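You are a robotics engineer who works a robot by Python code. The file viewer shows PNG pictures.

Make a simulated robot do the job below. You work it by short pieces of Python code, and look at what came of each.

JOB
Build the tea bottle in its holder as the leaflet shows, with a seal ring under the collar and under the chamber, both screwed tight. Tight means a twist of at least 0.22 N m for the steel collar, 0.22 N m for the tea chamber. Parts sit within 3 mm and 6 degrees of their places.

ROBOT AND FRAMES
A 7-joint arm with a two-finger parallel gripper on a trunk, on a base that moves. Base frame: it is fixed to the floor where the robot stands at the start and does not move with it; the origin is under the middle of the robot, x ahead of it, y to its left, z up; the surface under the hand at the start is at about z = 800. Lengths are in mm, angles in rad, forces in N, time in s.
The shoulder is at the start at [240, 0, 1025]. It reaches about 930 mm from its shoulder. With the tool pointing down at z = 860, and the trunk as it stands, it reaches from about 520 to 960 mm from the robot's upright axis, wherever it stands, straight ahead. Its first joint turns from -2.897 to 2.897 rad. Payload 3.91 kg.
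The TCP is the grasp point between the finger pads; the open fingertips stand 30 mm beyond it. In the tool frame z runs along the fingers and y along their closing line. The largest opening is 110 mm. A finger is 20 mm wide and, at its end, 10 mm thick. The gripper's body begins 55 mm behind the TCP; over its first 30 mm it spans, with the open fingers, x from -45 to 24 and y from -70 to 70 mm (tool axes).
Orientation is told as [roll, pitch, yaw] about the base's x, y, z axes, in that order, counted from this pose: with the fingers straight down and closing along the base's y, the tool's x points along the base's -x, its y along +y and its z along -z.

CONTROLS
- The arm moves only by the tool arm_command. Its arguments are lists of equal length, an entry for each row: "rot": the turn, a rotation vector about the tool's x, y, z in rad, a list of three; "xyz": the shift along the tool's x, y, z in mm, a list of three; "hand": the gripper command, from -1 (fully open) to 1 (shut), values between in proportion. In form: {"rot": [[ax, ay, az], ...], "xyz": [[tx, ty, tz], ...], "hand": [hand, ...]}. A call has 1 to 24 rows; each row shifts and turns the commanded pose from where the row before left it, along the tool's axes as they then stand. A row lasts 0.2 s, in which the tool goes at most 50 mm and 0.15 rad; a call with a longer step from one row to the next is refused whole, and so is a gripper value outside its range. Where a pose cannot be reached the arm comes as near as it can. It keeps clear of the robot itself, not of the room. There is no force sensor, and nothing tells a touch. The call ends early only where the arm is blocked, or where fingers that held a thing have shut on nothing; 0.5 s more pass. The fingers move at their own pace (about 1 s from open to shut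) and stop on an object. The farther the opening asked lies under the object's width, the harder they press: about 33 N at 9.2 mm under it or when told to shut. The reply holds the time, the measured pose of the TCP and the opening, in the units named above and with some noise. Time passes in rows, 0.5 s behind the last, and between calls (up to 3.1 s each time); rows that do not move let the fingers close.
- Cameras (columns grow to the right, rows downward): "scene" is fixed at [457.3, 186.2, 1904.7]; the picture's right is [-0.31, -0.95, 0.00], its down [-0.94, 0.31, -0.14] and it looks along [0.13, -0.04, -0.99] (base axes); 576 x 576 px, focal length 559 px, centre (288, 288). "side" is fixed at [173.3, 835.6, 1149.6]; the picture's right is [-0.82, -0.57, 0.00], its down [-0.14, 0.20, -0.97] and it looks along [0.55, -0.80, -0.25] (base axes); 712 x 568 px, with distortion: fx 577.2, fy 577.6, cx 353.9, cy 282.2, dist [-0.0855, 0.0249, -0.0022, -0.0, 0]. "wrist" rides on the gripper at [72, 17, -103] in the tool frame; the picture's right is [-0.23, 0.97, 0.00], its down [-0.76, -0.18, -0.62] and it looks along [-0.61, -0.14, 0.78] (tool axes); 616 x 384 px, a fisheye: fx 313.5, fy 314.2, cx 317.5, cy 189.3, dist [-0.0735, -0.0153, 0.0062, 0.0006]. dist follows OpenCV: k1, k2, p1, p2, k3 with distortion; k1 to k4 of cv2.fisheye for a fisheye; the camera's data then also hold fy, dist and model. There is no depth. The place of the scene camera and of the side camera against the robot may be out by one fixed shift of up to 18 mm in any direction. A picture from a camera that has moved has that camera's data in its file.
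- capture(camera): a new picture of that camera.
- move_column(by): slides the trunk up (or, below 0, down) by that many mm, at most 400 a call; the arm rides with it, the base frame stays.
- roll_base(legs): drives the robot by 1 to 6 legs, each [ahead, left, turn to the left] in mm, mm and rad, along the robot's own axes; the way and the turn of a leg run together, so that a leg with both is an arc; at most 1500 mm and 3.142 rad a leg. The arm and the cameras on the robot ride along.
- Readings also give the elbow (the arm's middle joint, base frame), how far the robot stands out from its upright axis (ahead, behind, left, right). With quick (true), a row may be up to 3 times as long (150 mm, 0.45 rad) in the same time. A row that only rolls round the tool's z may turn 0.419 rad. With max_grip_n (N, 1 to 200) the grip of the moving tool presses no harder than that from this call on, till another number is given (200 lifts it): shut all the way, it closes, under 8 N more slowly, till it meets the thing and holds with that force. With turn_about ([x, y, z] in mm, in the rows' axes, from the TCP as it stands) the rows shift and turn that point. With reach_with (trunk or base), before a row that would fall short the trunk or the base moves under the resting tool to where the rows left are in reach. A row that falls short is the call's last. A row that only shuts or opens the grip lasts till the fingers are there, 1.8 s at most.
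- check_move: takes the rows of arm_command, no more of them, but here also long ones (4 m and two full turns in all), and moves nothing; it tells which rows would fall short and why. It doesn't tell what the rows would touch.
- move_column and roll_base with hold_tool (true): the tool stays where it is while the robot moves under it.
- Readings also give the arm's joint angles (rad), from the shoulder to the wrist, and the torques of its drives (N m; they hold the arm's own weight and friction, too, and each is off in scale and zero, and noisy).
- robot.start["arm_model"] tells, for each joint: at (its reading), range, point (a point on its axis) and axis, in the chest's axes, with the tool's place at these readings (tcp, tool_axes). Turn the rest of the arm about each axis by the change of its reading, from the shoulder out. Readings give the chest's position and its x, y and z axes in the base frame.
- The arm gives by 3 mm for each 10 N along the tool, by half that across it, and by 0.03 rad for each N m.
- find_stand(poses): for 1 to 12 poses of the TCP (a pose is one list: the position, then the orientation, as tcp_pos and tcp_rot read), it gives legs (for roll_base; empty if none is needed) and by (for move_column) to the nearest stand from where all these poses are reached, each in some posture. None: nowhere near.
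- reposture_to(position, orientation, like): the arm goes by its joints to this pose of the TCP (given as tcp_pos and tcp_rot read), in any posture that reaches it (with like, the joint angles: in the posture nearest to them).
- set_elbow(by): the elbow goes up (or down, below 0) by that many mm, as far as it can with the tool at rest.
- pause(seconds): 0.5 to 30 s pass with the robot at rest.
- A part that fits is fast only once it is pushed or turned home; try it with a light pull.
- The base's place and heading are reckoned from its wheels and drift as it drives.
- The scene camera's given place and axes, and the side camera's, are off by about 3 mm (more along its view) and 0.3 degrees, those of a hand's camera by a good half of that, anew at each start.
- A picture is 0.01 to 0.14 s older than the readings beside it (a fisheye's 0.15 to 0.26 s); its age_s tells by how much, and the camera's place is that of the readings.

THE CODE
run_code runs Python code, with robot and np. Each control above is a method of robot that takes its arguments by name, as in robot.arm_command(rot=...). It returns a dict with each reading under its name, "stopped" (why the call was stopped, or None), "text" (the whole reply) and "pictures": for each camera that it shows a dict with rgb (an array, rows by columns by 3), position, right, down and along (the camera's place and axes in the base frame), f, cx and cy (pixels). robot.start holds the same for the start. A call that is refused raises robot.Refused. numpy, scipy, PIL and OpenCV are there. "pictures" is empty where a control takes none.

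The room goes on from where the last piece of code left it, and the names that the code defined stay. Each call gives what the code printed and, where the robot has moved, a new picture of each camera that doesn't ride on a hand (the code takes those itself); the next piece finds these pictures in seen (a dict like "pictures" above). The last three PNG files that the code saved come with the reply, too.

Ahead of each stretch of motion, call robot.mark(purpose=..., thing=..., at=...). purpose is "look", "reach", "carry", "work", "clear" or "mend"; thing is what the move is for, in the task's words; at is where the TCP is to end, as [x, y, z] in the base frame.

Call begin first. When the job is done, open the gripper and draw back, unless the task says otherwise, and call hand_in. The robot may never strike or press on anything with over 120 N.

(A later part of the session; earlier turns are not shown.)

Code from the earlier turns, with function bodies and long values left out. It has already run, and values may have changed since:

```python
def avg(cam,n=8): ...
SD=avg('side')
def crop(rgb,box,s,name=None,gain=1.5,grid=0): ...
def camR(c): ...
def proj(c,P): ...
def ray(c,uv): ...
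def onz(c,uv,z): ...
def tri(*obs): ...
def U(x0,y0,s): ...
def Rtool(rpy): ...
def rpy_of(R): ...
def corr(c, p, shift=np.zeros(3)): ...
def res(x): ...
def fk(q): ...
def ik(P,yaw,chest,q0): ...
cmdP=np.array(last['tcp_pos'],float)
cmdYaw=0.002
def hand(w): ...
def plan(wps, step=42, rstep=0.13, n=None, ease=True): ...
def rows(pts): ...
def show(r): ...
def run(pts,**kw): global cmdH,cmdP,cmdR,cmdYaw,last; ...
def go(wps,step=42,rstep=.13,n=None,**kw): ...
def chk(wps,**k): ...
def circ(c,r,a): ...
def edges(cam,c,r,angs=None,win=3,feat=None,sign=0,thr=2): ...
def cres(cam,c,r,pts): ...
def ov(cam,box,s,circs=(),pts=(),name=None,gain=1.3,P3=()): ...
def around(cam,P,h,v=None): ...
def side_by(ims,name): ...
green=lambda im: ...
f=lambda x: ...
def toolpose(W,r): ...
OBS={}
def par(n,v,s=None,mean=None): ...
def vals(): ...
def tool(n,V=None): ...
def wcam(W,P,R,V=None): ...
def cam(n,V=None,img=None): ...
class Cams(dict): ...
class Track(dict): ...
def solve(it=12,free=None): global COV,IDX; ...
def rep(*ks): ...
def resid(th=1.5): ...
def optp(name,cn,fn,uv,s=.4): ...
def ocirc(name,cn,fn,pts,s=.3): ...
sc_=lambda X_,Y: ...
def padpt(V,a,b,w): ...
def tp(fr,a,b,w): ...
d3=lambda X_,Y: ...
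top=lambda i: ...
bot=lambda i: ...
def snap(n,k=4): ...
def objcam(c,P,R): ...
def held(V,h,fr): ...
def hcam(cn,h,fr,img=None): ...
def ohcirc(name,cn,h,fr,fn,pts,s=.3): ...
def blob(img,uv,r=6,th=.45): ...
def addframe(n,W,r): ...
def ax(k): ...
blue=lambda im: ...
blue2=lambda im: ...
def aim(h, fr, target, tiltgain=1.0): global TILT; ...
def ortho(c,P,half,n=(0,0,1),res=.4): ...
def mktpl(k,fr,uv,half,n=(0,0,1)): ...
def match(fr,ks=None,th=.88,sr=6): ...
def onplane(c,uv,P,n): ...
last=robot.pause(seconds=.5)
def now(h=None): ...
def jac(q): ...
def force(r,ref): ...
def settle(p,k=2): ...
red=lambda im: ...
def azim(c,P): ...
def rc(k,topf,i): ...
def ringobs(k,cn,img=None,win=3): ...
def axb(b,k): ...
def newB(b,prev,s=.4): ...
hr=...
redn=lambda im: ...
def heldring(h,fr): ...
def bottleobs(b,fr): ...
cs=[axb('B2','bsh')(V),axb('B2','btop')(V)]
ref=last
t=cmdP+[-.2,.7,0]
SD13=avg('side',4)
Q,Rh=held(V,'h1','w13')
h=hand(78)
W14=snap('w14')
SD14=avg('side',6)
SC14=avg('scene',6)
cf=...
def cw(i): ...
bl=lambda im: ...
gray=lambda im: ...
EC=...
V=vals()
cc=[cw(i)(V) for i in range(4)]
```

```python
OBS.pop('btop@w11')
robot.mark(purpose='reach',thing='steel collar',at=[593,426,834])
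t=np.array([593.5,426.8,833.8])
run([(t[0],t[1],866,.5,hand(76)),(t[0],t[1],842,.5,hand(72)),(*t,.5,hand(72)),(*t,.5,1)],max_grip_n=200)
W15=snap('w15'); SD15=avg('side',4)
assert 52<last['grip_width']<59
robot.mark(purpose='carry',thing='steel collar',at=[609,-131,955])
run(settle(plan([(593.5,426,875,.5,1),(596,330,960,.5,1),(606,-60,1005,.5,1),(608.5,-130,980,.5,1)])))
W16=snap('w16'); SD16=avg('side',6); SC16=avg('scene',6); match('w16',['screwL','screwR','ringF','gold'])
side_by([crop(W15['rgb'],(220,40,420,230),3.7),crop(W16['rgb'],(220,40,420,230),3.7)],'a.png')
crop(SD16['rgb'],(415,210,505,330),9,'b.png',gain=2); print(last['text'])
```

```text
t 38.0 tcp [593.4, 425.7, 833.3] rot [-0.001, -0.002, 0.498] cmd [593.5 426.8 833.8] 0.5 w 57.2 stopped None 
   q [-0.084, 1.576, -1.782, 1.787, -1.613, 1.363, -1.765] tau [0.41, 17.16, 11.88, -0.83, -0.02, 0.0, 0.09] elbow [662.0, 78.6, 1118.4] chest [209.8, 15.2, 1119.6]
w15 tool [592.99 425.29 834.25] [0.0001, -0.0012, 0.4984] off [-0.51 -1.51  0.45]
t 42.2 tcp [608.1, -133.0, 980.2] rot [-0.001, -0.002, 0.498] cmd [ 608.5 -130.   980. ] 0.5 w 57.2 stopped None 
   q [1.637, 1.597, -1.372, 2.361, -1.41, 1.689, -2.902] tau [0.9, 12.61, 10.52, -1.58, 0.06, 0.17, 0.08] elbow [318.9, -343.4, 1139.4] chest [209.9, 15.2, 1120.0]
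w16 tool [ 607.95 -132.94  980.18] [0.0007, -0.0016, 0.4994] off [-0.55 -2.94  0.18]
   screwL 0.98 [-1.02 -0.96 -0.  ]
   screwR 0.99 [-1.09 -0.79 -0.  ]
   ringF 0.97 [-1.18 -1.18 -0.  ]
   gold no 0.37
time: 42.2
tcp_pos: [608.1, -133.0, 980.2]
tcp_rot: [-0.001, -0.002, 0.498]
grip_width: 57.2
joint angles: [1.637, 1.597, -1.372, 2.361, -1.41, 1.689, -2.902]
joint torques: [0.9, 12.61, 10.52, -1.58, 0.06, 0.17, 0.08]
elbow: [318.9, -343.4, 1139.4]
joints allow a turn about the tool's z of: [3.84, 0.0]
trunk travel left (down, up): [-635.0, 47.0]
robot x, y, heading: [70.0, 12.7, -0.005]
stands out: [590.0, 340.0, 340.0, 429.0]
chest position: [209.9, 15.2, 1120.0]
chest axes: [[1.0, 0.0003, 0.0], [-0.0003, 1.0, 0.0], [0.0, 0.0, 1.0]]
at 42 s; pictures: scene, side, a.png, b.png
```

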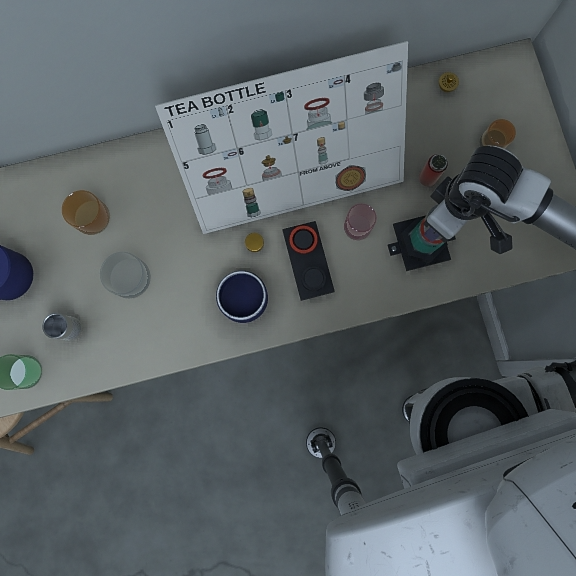

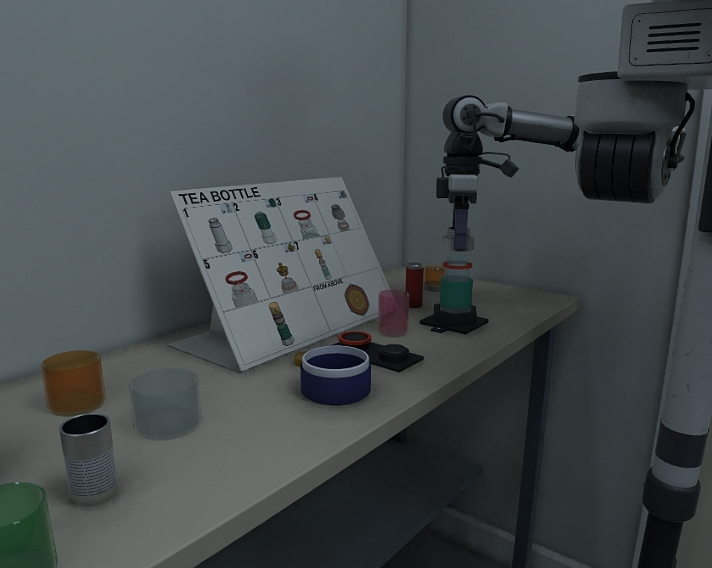

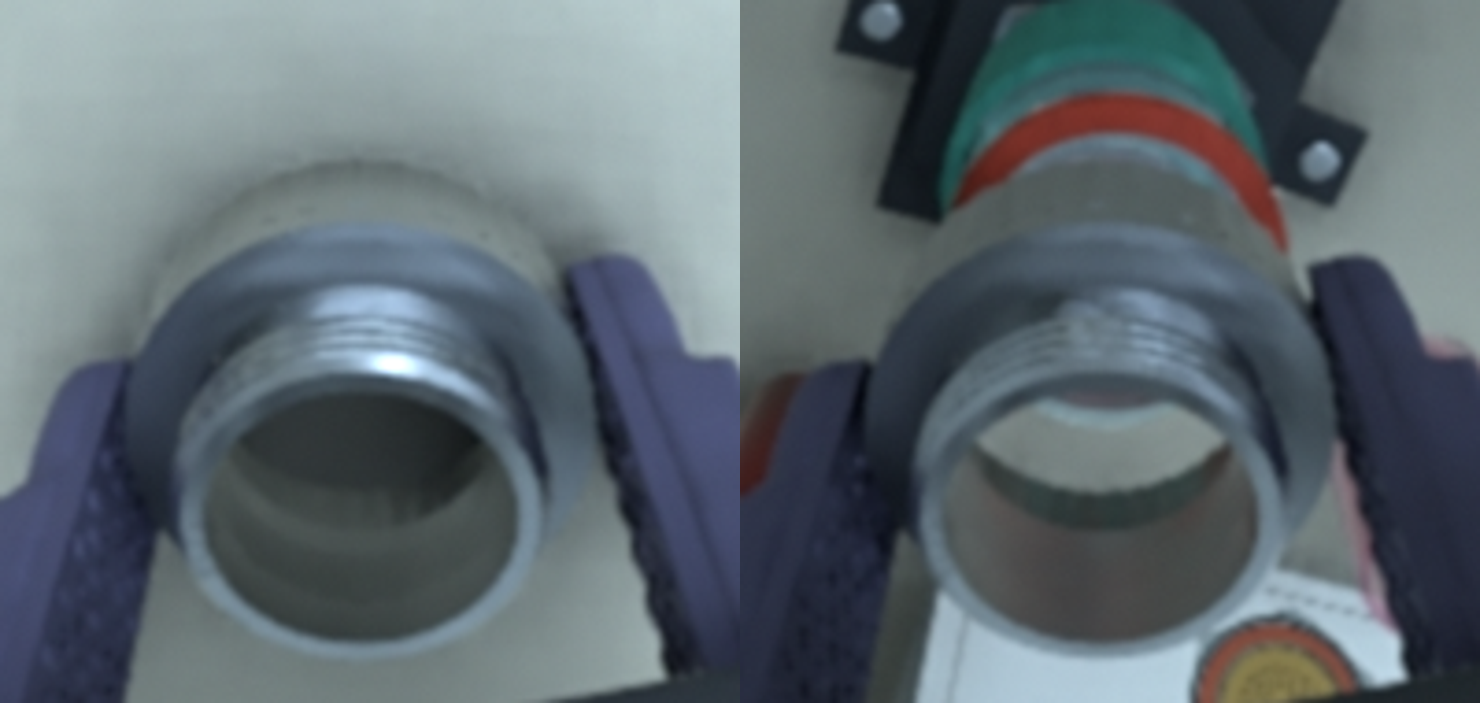

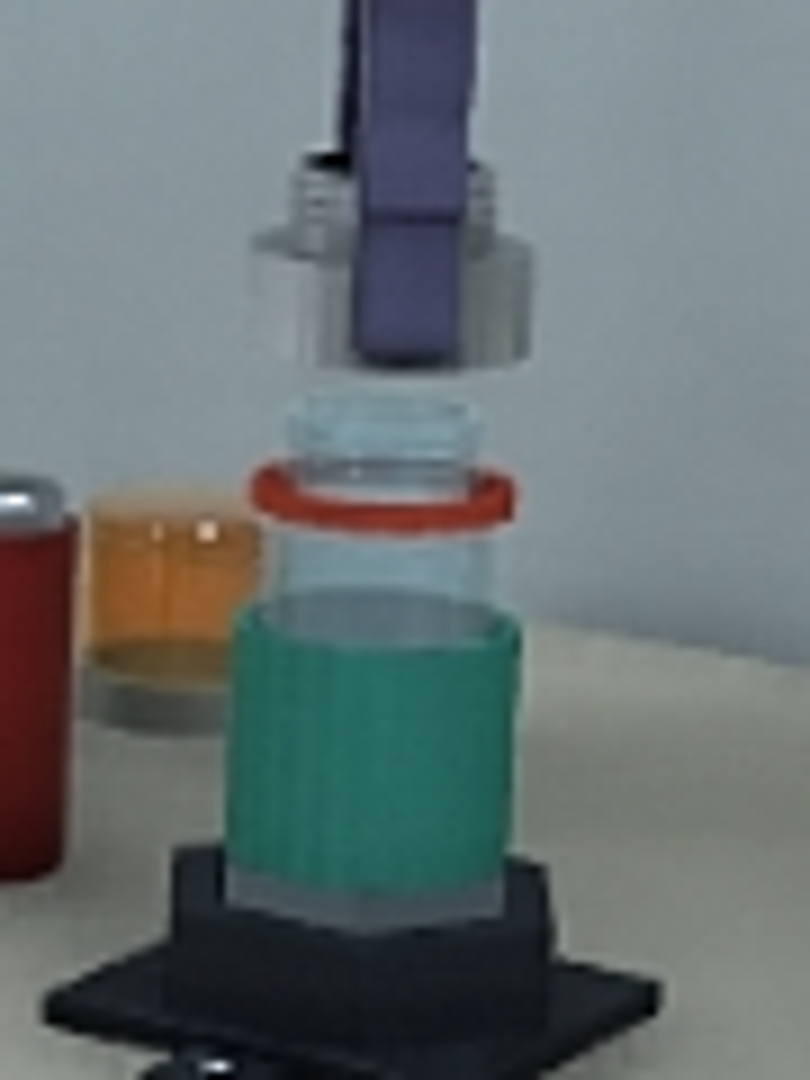

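```python
par('hc',[-.5,0,34,0,0],[5,.2,3,.003,.006])
OBS['hcz']=lambda V,C:(held(V,'hc','w15')[0][2]-V['tz'][0])/.3
OBS['hcx']=lambda V,C:((held(V,'hc','w15')[0][:2]-V['c0'])@[np.cos(.5),np.sin(.5)])/.3
newB('B3','B2',.5); par('r1b',[609,-130.6,912]); OBS['r1bc']=lambda V,C:(V['r1b'][:2]-V['B3'])/.7
loc=['hc','B3','r1b','dw15','dw16']; solve(free=loc)
for it in range(2):
    V=vals(); c=hcam('w16','hc','w16',W15); a=azim(c,[0,0]); E=[]
    for i,an,ft,sg in [(0,np.arange(-60,61,4),bl,-1),(1,np.arange(0,360,5),gray,1),(2,np.arange(125,236,5),bl,-1)]:
        z,r=cf[i](V); e=edges(c,[0,0,z],r,a+an,win=3,feat=ft,sign=sg,thr=1); ohcirc('hc%d'%i,'w16','hc','w16',cf[i],e,.4); E.append(e)
    c=cam('w16'); a=azim(c,V['B3'])
    for nm,f,an,sg in (('n',rc('r1b',0,1),a+np.arange(-60,56,4),-1),('i',rc('r1b',1,2),a+np.arange(-45,36,4),1)):
        e=edges(c,*f(V),an,win=3,feat=redn,sign=sg); ocirc('r1b'+nm,'w16',f,e,.35); E.append(e)
    e=edges(c,*axb('B3','btop')(V),a+np.arange(160,205,4),win=3,feat=bl,sign=-1,thr=1); ocirc('btop','w16',axb('B3','btop'),e,.6); E.append(e)
    c=cam('sd',img=SD16); a=azim(c,V['B3']); fm=lambda V:(V['r1b']+[0,0,2.2],V['ring'][1]); es=edges(c,*fm(V),a+np.r_[-100:-79:5,80:101:5],win=2,feat=redn,sign=-1); ocirc('r1bm','sd',fm,es,.4)
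    c=cam('sc',img=SC14); a=azim(c,V['B3']); e=edges(c,*fm(V),a+np.arange(-120,121,6),win=1.5,feat=redn,sign=-1); ocirc('r1bm','sc',fm,e,.4)
    solve(free=loc if it==0 else None)
rep(*loc,'mount'); resid(2); V=vals()
Q,Rh=held(V,'hc','w16'); print('collar',Q,Rh[:2,2]*100,'err',V['B3']-Q[:2])
cs=[axb('B3','btop')(V),rc('r1b',0,1)(V)]; cc=[(Q+[0,0,f(V)[0]],f(V)[1]) for f in cf]
side_by([ov(cam('w16'),(245,50,390,225),5.5,cs+cc,E),ov(cam('sd',img=SD16),(435,222,482,282),15,cs+cc,[es],gain=2)],'a.png')
print(robot.check_move(rot=[[0,0,0]]+[[0,0,.4]]*14,xyz=[[0,0,25]]+[[0,0,0]]*14,hand=[1]*15)['text'])
```

```text
iters 2 cost 0.5
iters 11 cost 17.4
iters 5 cost 175.4
hc [-0.64  0.08 34.44  0.    0.  ] +- [0.4  0.13 0.71 0.   0.01]
B3 [ 608.71 -130.72] +- [0.45 0.45]
r1b [ 607.69 -129.98  912.18] +- [0.35 0.31 0.83]
dw15 [ 0.01  0.    0.18  0.   -0.   -0.  ] +- [0.45 0.52 0.41 0.07 0.07 0.11]
dw16 [ 0.67  0.53  0.33  0.03 -0.03  0.  ] +- [0.29 0.31 0.4  0.06 0.07 0.08]
mount [ 0.14 -1.22 -2.07 -0.18  0.08  0.07] +- [0.22 0.36 0.55 0.08 0.07 0.06]
  res sl0@w5w5 0.8138539764975826
  res bsh@w7 0.9502494174845776
  res r1f@sd 0.8779083805515236
  res r2i@sd 0.6888785661949913
collar [ 609.19 -131.98  946.08] [-0.18 -0.14] err [-0.48  1.26]
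every row is in reach
at 42 s; pictures: scene, side, a.png
```

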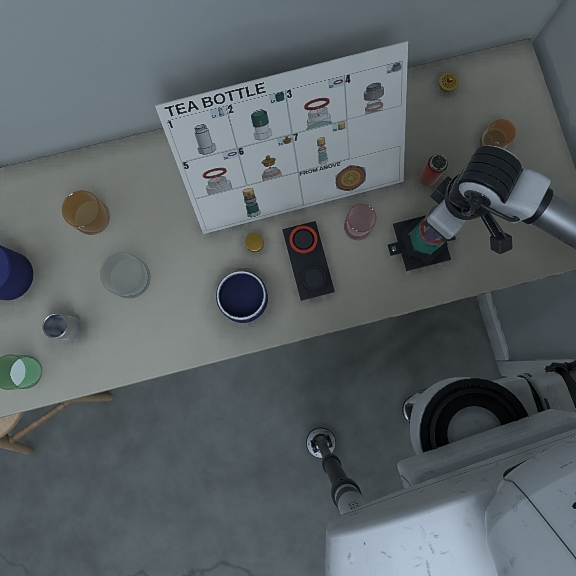

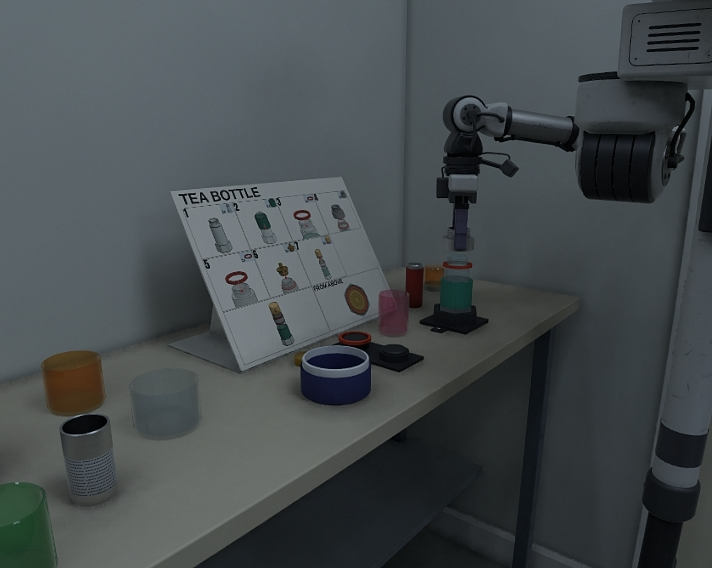

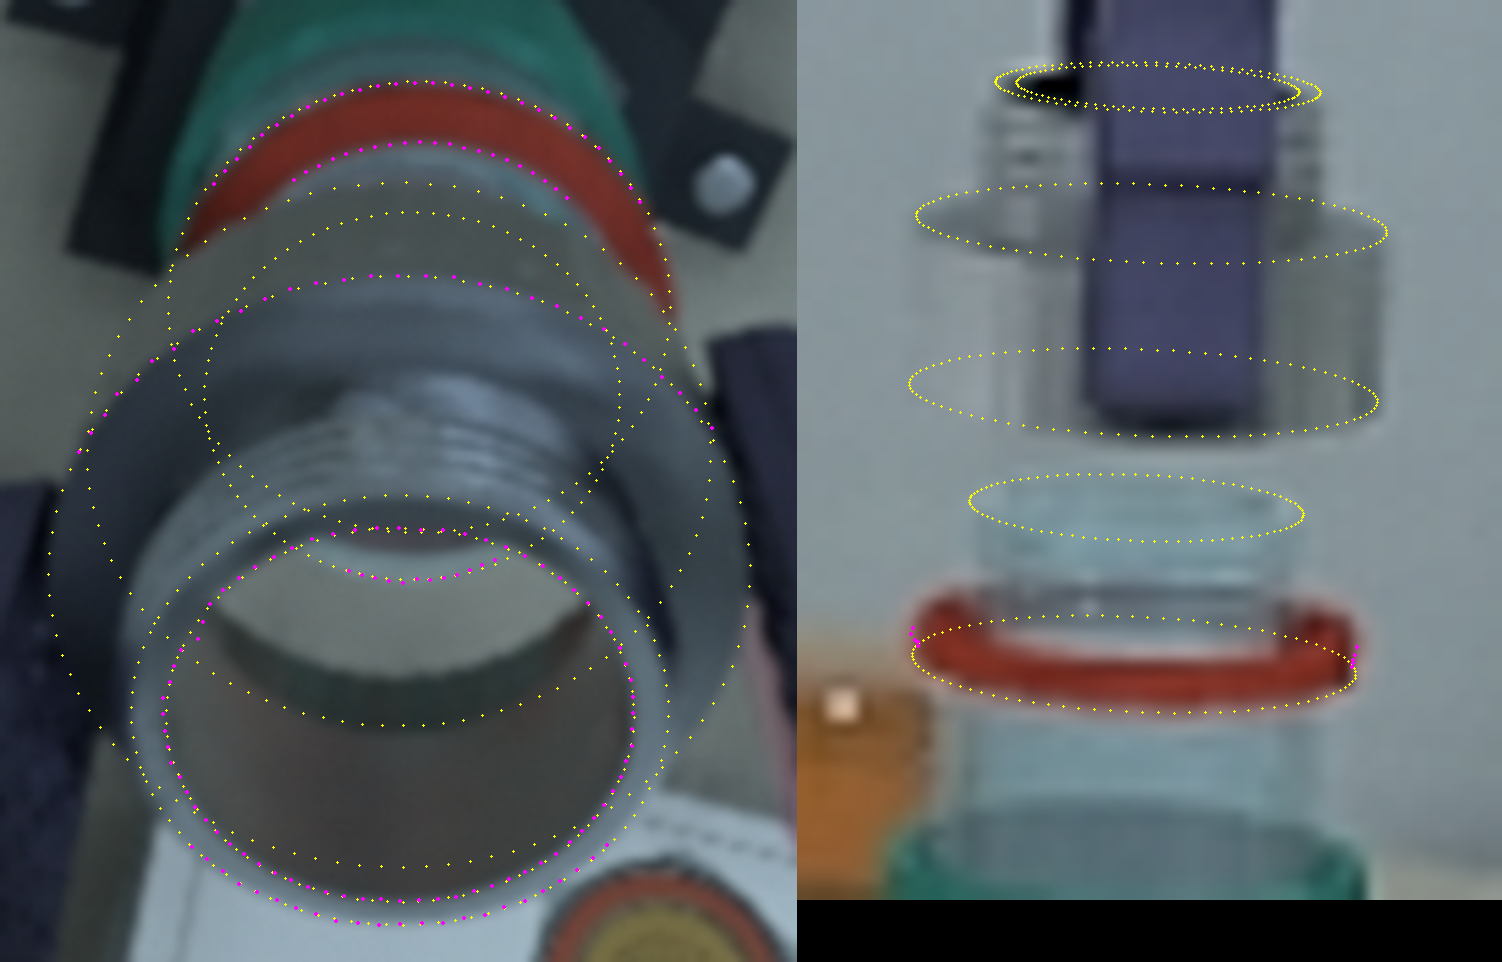

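```python
def look(n,h,b,ks=('screwL','screwR','ringF','gold')):
    W=snap(n,3); match(n,list(ks)); solve(free=['d'+n]); V=vals(); Q,Rh=held(V,h,n); print('   part',Q,'lean%',Rh[:2,2]*100,'err',V[b]-Q[:2]); return W,Q,V[b]-Q[:2]
t=cmdP+[-.3,.6,0]; ref=last
run([(t[0],t[1],z,.5,1) for z in (974,969,965,962,962)])
W17,Q,err=look('w17','hc','B3'); print(force(last,ref))
```

```text
t 43.3 tcp [606.5, -130.6, 962.8] rot [-0.001, -0.002, 0.498] cmd [ 608.2 -129.4  962. ] 0.5 w 57.2 stopped None 
   q [1.639, 1.576, -1.419, 2.375, -1.457, 1.67, -2.899] tau [0.8, 12.64, 9.92, -1.28, 0.1, 0.05, 0.08] elbow [320.5, -349.5, 1128.4] chest [209.9, 15.1, 1120.0]
w17 tool [ 606.52 -130.47  962.51] [-0.0008, -0.0013, 0.4984] off [-1.68 -1.07  0.51]
   screwL 0.97 [-1.93 -0.39 -0.  ]
   screwR 0.99 [-1.85  0.56  0.  ]
   ringF no 0.78
   gold no 0.33
iters 3 cost 2.9
   part [ 608.42 -130.24  928.92] lean% [-0.29  0.06] err [ 0.29 -0.48]
[ 0.16  0.5  -1.82]
at 43 s; pictures: scene, side
```

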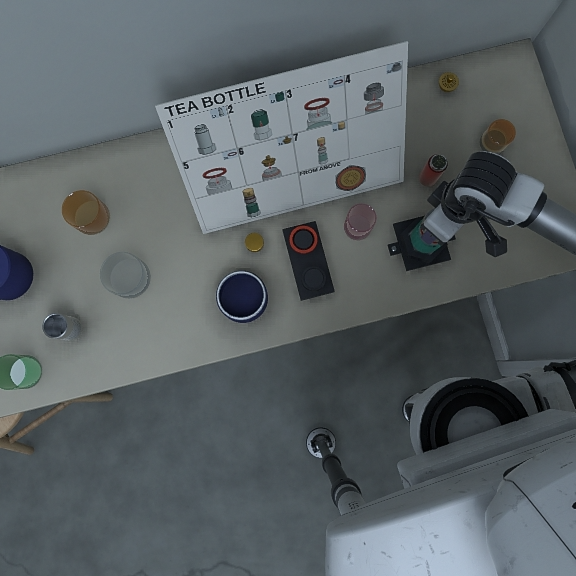

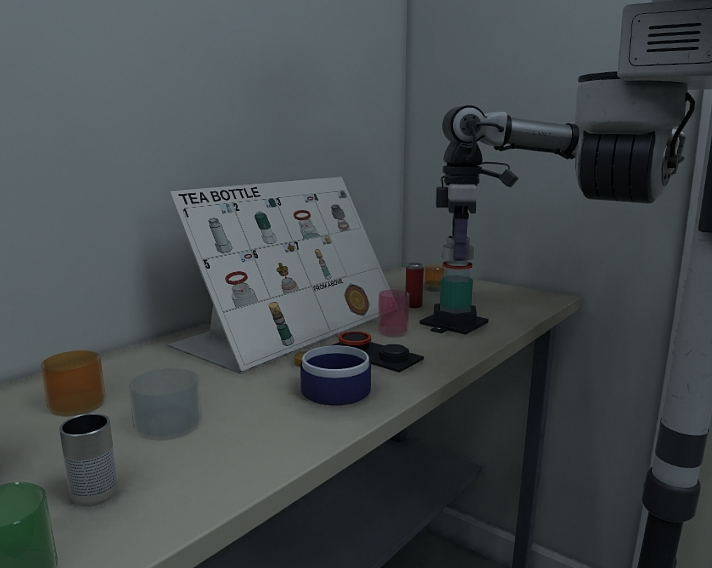

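```python
t=cmdP+[.2,-.3,0]; ref=last
run([(t[0],t[1],z,.5,1) for z in (959,956,953,953)])
W18,Q,err=look('w18','hc','B3'); print(force(last,ref)); SD18=avg('side',4)
side_by([ov(cam('w18'),(245,50,390,225),5),ov(cam('sd',img=SD18),(435,232,482,292),15,[(Q,28.7)],gain=2)],'a.png')
```

```text
t 44.2 tcp [607.7, -130.0, 960.5] rot [0.001, -0.003, 0.493] cmd [ 608.4 -129.7  953. ] 0.5 w 57.4 stopped None 
   q [1.637, 1.573, -1.428, 2.372, -1.468, 1.665, -2.897] tau [0.69, 10.49, 2.96, -1.14, -0.39, -0.18, 0.06] elbow [321.1, -347.9, 1127.2] chest [207.4, 14.8, 1120.3]
w18 tool [ 608.01 -130.02  961.04] [-0.0004, -0.0041, 0.4955] off [-0.39 -0.32  8.04]
   screwL 0.98 [0.79 0.17 0.  ]
   screwR 0.99 [0.42 0.29 0.  ]
   ringF no 0.76
   gold no 0.33
iters 2 cost 0.7
   part [ 608.18 -129.77  926.57] lean% [-0.36 -0.09] err [ 0.53 -0.95]
[  2.42  -1.   -23.4 ]
at 44 s; pictures: scene, side, a.png
```

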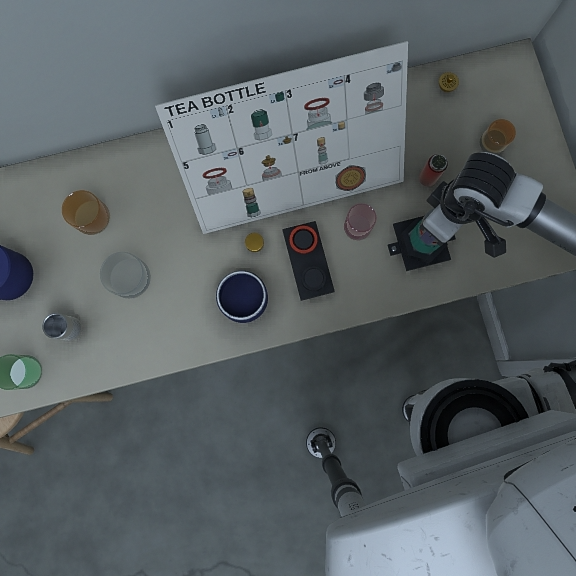

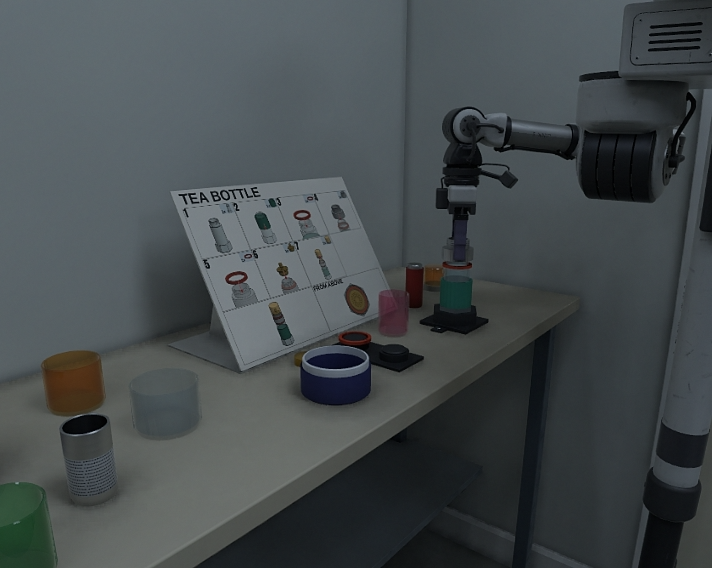

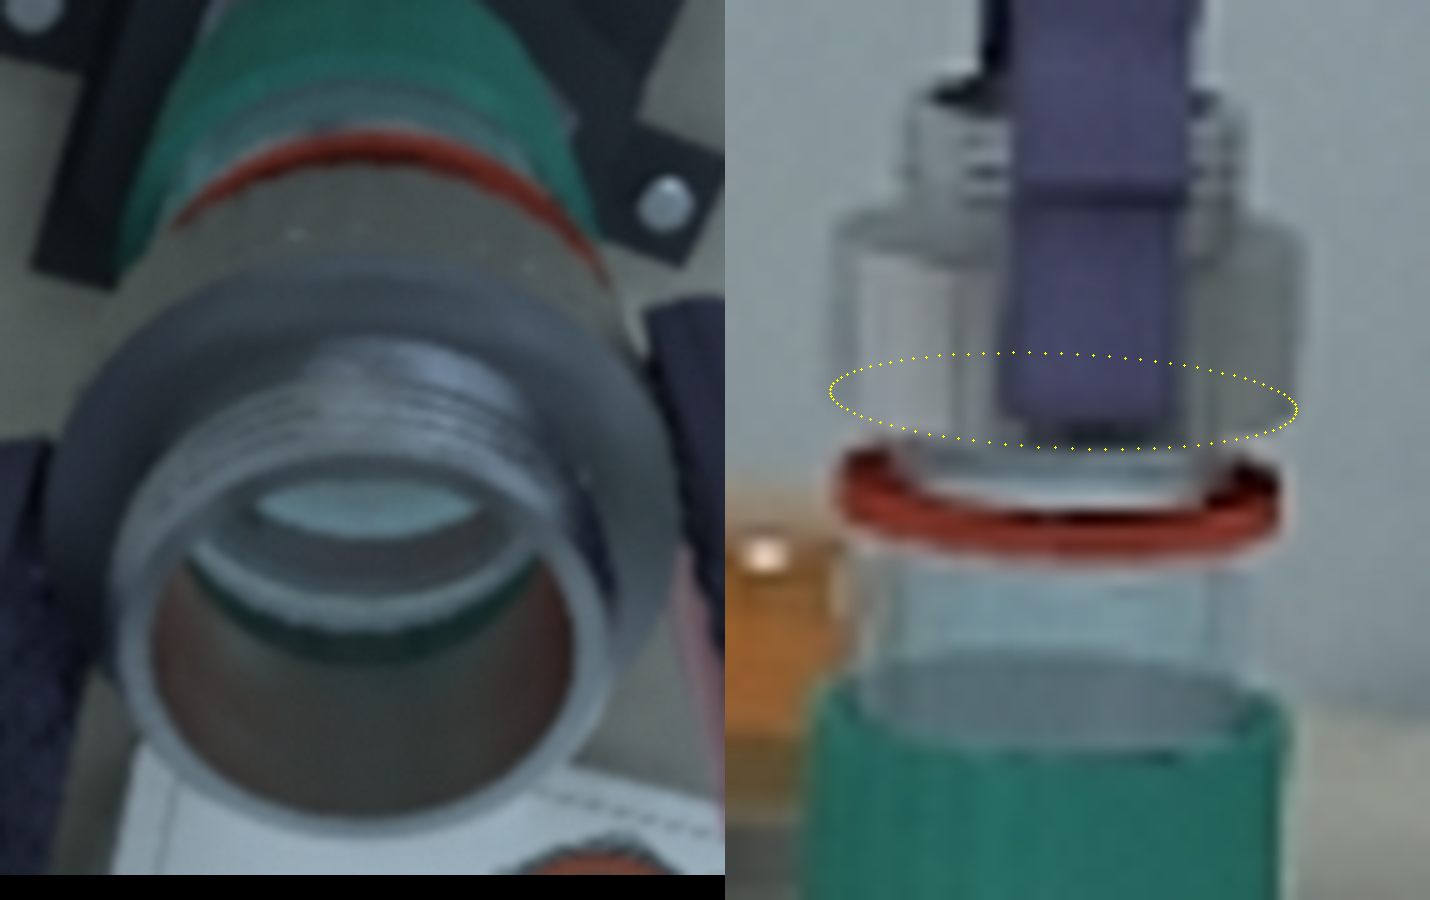

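```python
robot.mark(purpose='work',thing='steel collar',at=[609,-131,951])
def screwpts(h,C,dyaw,z1,step=.148,z0=None):
    n=int(np.ceil(abs(dyaw)/step)); a=vals()[h]; o=[]; z0=cmdP[2] if z0 is None else z0
    for i in range(1,n+1):
        y=cmdYaw-dyaw*i/n; p=np.array([*C,0])-Rtool([0,0,y])@[a[0],a[1],0]; o.append((p[0],p[1],z0+(z1-z0)*i/n,y,1))
    return np.array(o)
CA=np.array([609.1,-129.9])
run(screwpts('hc',CA,1.75,955.8,z0=957)); now('hc'); print(force(last,ref)); print([l for l in last['text'].split('\n') if 'allow' in l])
SD19=avg('side',4); W19=avg('wrist',2)
side_by([crop(W19['rgb'],(200,20,440,245),4),crop(SD19['rgb'],(435,232,482,292),15,gain=2)],'a.png')
```

```text
t 47.0 tcp [608.8, -128.4, 960.8] rot [0.0, -0.005, -1.247] cmd [ 608.83 -129.32  955.8 ] -1.25 w 57.1 stopped None 
   q [1.642, 1.662, -1.461, 2.374, -1.433, 1.585, -1.155] tau [1.0, 12.42, 6.34, -1.39, 0.25, 0.16, 0.11] elbow [319.4, -345.8, 1153.6] chest [208.1, 14.4, 1119.4]
   now tool [ 608.91 -128.87  960.64] off [0.08 0.45 4.84] rot [-0.0001, -0.0045, -1.2468] part [ 609.23 -129.6   926.21] lean% [-0.09  0.44]
[ -0.63  -0.53 -10.24]
["joints allow a turn about the tool's z of: [3.84, -1.745]"]
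at 47 s; pictures: scene, side, a.png
```

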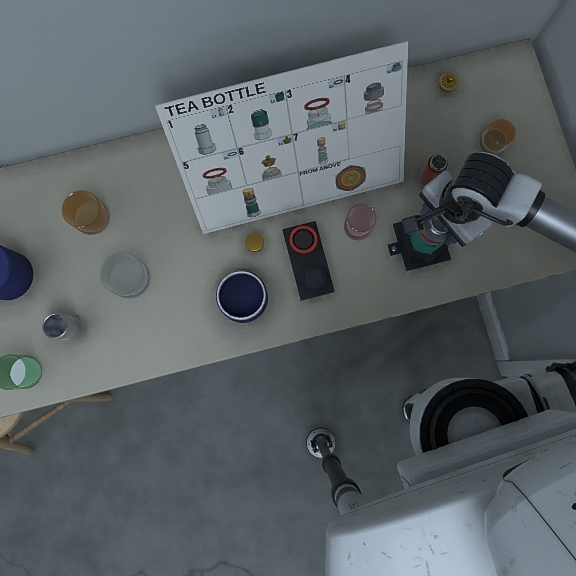

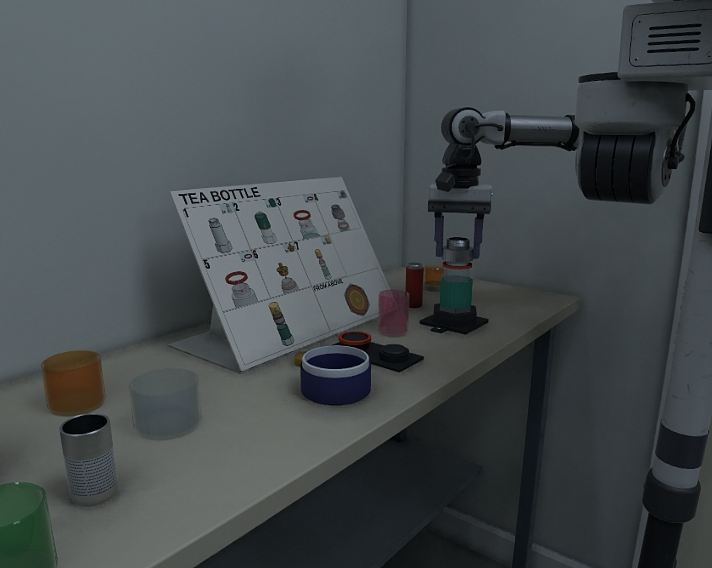

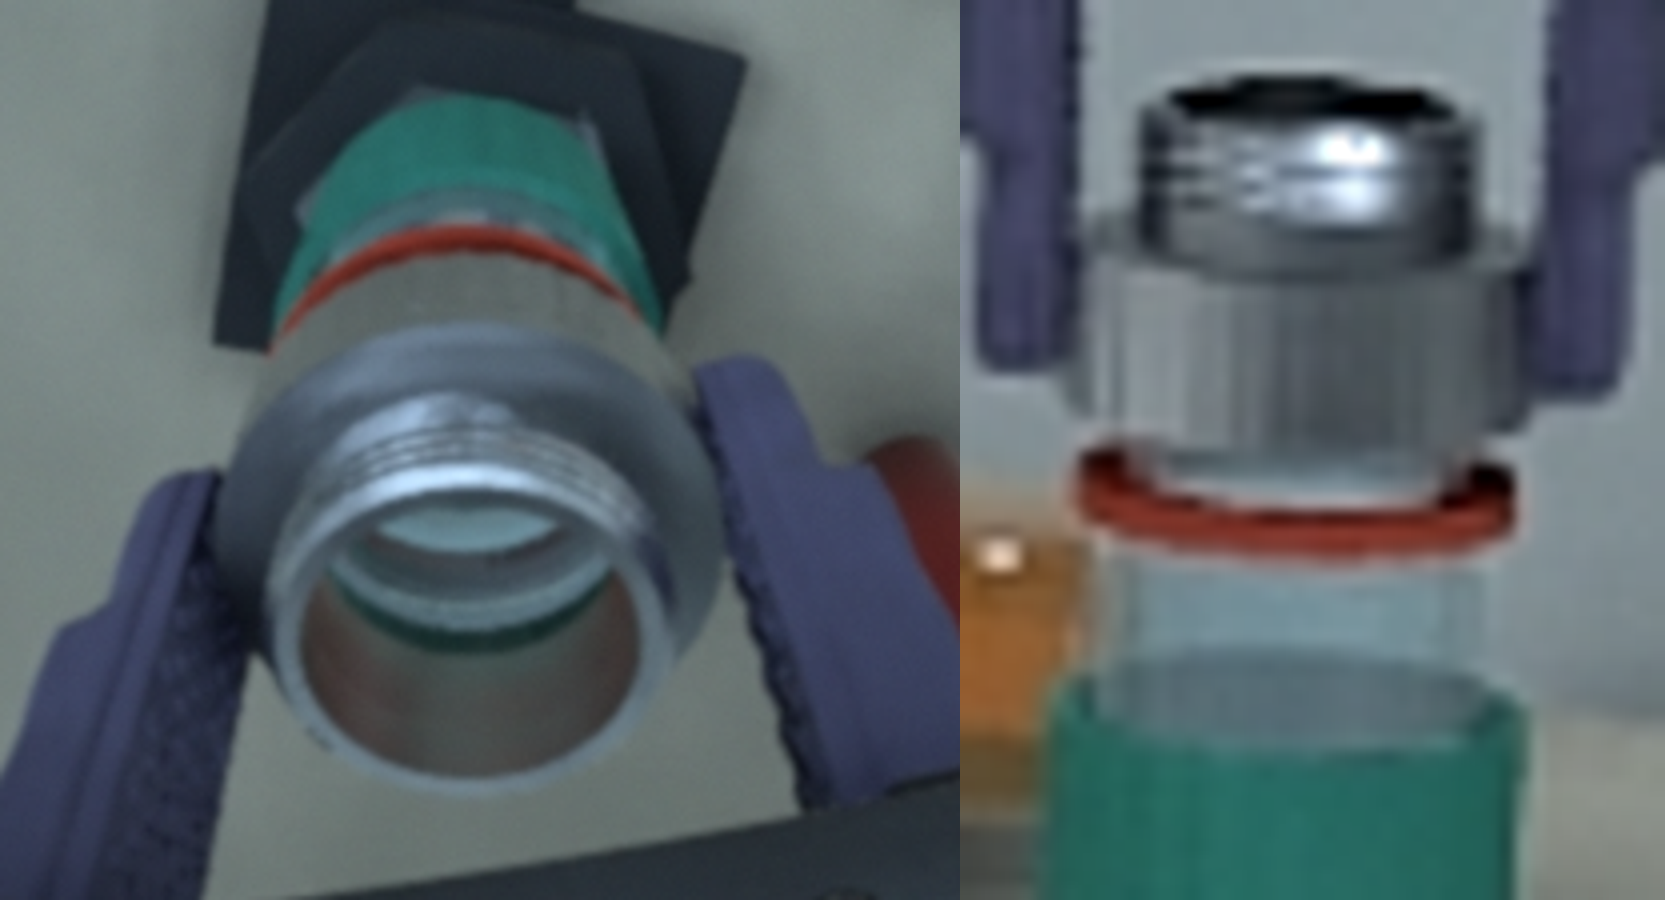

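```python
def roll(d,step=.32,hd=1):
    n=int(np.ceil(abs(d)/step)); return np.array([(*cmdP,cmdYaw-d*i/n,hd) for i in range(1,n+1)])
def st(h): 
    Q=now(h); print('   F',force(last,ref),'tau7',last['joint torques'][6],'lag',round((last['tcp_rot'][2]-cmdYaw+np.pi)%(2*np.pi)-np.pi,4),[l for l in last['text'].split('\n') if 'allow' in l]); return Q
run(roll(1.9)); Q=st('hc')
SD20=avg('side',4); W20=avg('wrist',2)
side_by([crop(W20['rgb'],(200,20,440,245),4),crop(SD20['rgb'],(435,232,482,292),15,gain=2)],'a.png')
```

```text
t 48.5 tcp [608.9, -129.5, 958.8] rot [0.001, 0.003, 3.137] cmd [ 608.83 -129.32  955.8 ] -3.15 w 57.1 stopped None 
   q [1.655, 1.784, -1.51, 2.374, -1.382, 1.459, 0.719] tau [1.01, 11.73, 5.98, -0.49, 0.55, 0.19, 0.15] elbow [319.0, -337.5, 1197.0] chest [208.2, 14.2, 1119.1]
   now tool [ 609.47 -130.21  959.44] off [ 0.64 -0.89  3.64] rot [0.0021, 0.0028, 3.1373] part [ 608.93 -130.36  925.  ] lean% [-0.28  0.16]
   F [ -1.7    0.51 -11.21] tau7 0.15 lag 0.0038 ["joints allow a turn about the tool's z of: [2.094, -3.665]"]
at 49 s; pictures: scene, side, a.png
```

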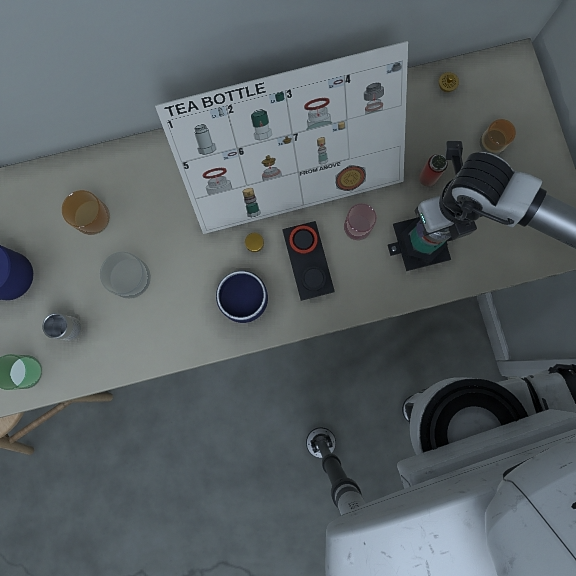

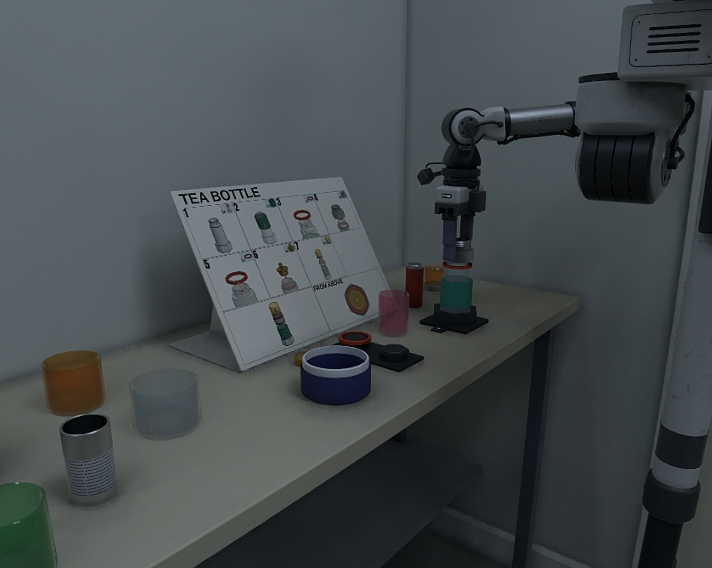

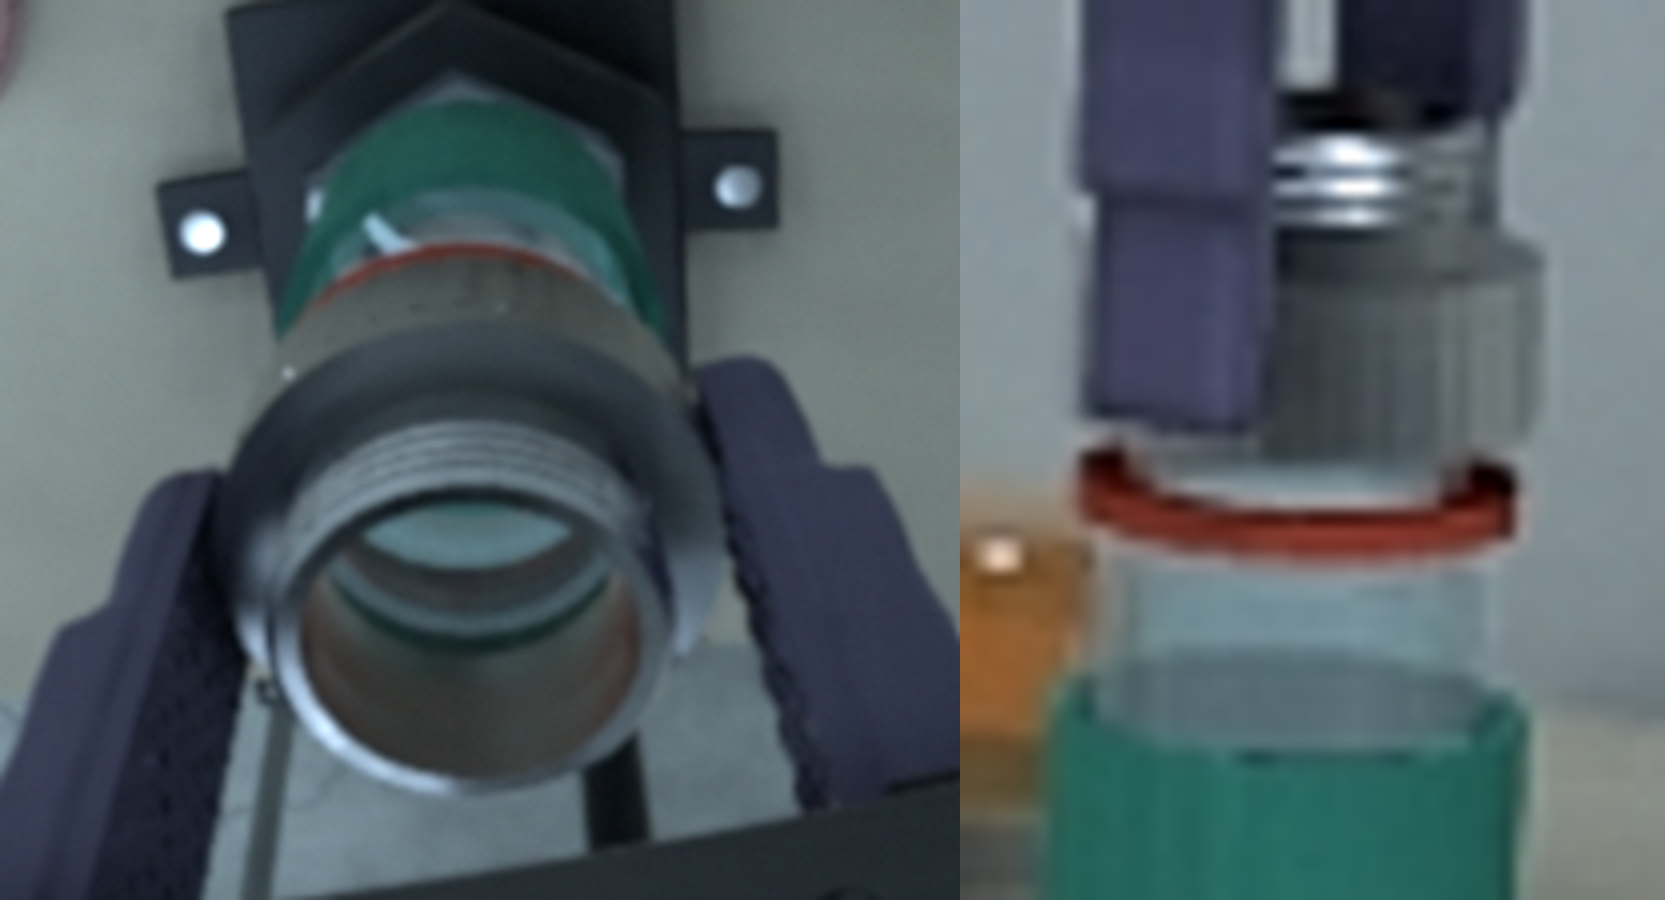

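```python
def stroke(d,P,step=.38):
    # first a short row that also takes up the descent, then pure rolls
    n=int(np.ceil((d-.14)/step)); y=cmdYaw-.14
    return np.array([(*P,y,1)]+[(*P,y-(d-.14)*i/n,1) for i in range(1,n+1)])
run(stroke(2.05,[609.2,-130.4,955.3])); Q=st('hc')
SD21=avg('side',4); W21=avg('wrist',2)
side_by([crop(W21['rgb'],(200,20,440,245),4),crop(SD21['rgb'],(435,232,482,292),15,gain=2)],'a.png')
```

```text
t 50.3 tcp [609.1, -129.8, 958.9] rot [-0.002, 0.006, 1.084] cmd [ 609.2 -130.4  955.3] -5.2 w 57.1 stopped None 
   q [1.655, 1.911, -1.566, 2.372, -1.328, 1.337, 2.745] tau [0.32, 10.97, 6.93, -1.75, 0.23, -0.51, 0.1] elbow [316.5, -326.1, 1239.5] chest [207.9, 14.3, 1119.3]
   now tool [ 608.99 -130.71  958.98] off [-0.21 -0.31  3.68] rot [-0.0014, 0.0063, 1.0846] part [ 609.16 -130.32  924.55] lean% [0.13 0.65]
   F [  2.32   1.09 -11.  ] tau7 0.1 lag 0.0008 ["joints allow a turn about the tool's z of: [0.175, -5.76]"]
at 50 s; pictures: scene, side, a.png
```

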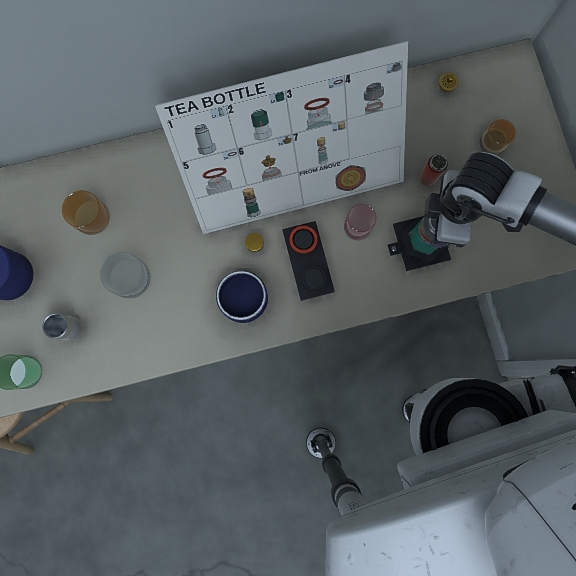

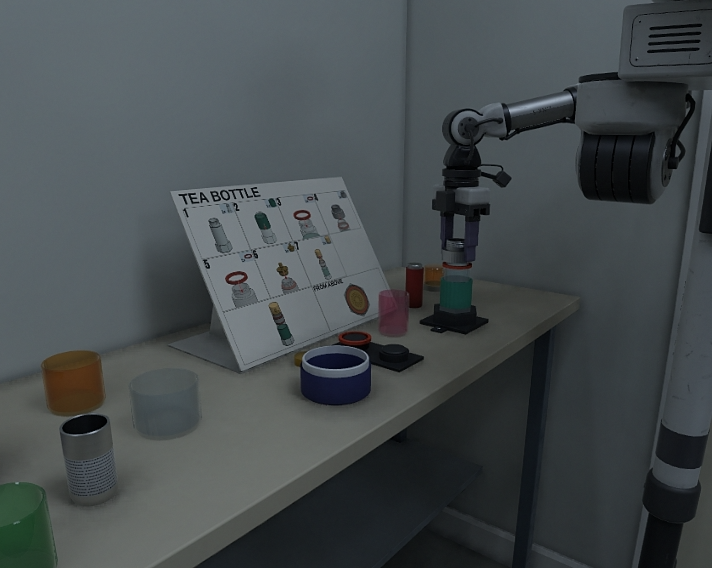

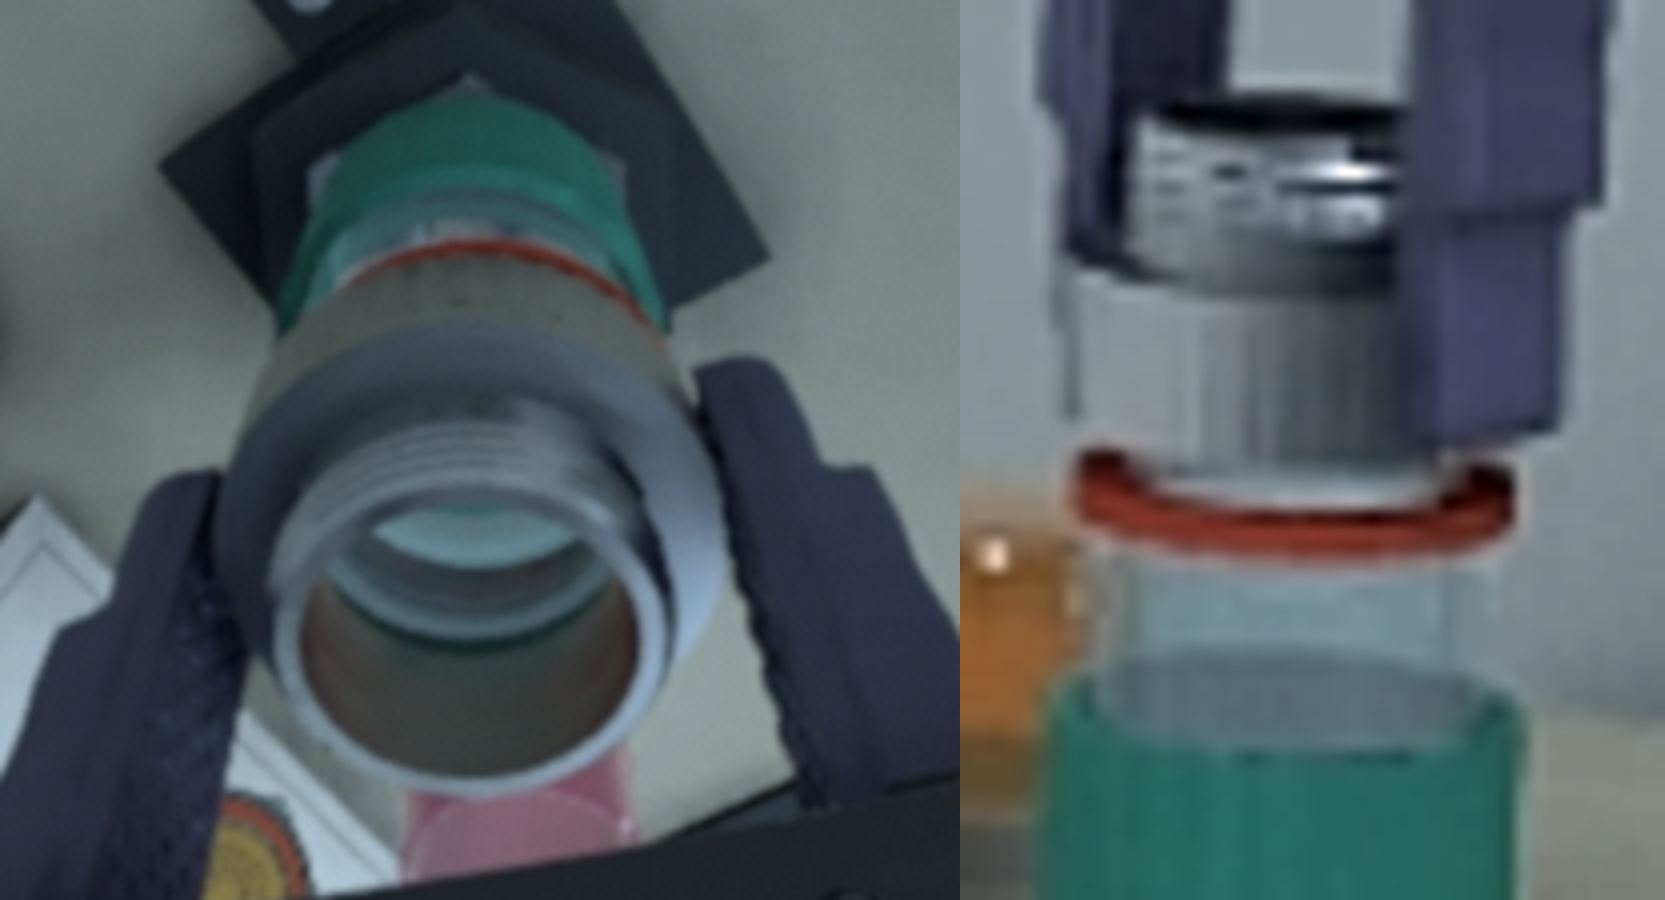

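```python
def rewind(P,yaw,w,N):
    h=hand(w); n=int(np.ceil((yaw-cmdYaw)/.41))
    run([(*P,cmdYaw,1),(*P,cmdYaw,h)]+[(*P,cmdYaw+(yaw-cmdYaw)*i/n,h) for i in range(1,n+1)]+[(*P,yaw,1)],max_grip_n=N)
def pic():
    global SDn,Wn
    SDn=avg('side',4); Wn=avg('wrist',2); u=proj(cam('sd'),cmdP-[0,0,40])[0].astype(int)
    side_by([crop(Wn['rgb'],(200,20,440,245),3),crop(SDn['rgb'],(u[0]-25,u[1]-30,u[0]+25,u[1]+26),12,gain=2)],'a.png')
rewind([609,-130.4,958],.42,74,16); Q=st('hc'); ref=last
run(stroke(5.65,cmdP+[0,0,-2.8])); Q=st('hc'); pic()
```

```text
t 55.4 tcp [609.2, -129.9, 959.0] rot [-0.004, 0.002, 0.416] cmd [ 609.  -130.4  958. ] 0.42 w 57.8 stopped None 
   q [1.628, 1.546, -1.419, 2.374, -1.48, 1.696, -2.81] tau [0.78, 13.38, 10.7, -1.44, 0.01, 0.14, 0.09] elbow [326.4, -346.8, 1113.6] chest [208.5, 14.3, 1119.3]
   now tool [ 608.76 -130.06  958.5 ] off [-0.24  0.34  0.5 ] rot [-0.0035, 0.0022, 0.4161] part [ 609.29 -129.88  924.06] lean% [0.05 0.46]
   F [-0.01 -0.51  2.74] tau7 0.09 lag -0.004 ["joints allow a turn about the tool's z of: [5.76, -0.175]"]
t 59.6 tcp [608.6, -131.4, 957.9] rot [0.0, -0.002, 1.051] cmd [ 609.  -130.4  955.2] -5.23 w 57.4 stopped None 
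   q [1.658, 1.868, -1.555, 2.372, -1.351, 1.368, 2.784] tau [0.95, 13.3, 11.33, -3.26, -0.03, 0.16, 0.03] elbow [315.7, -331.9, 1224.9] chest [209.6, 14.8, 1119.9]
   now tool [ 608.36 -131.38  956.89] off [-0.64 -0.98  1.69] rot [-0.0002, -0.0004, 1.0523] part [ 608.62 -130.78  922.45] lean% [-0.08  0.01]
   F [ 0.79 -0.99  2.5 ] tau7 0.03 lag -0.0022 ["joints allow a turn about the tool's z of: [0.175, -5.76]"]
at 60 s; pictures: scene, side, a.png
```

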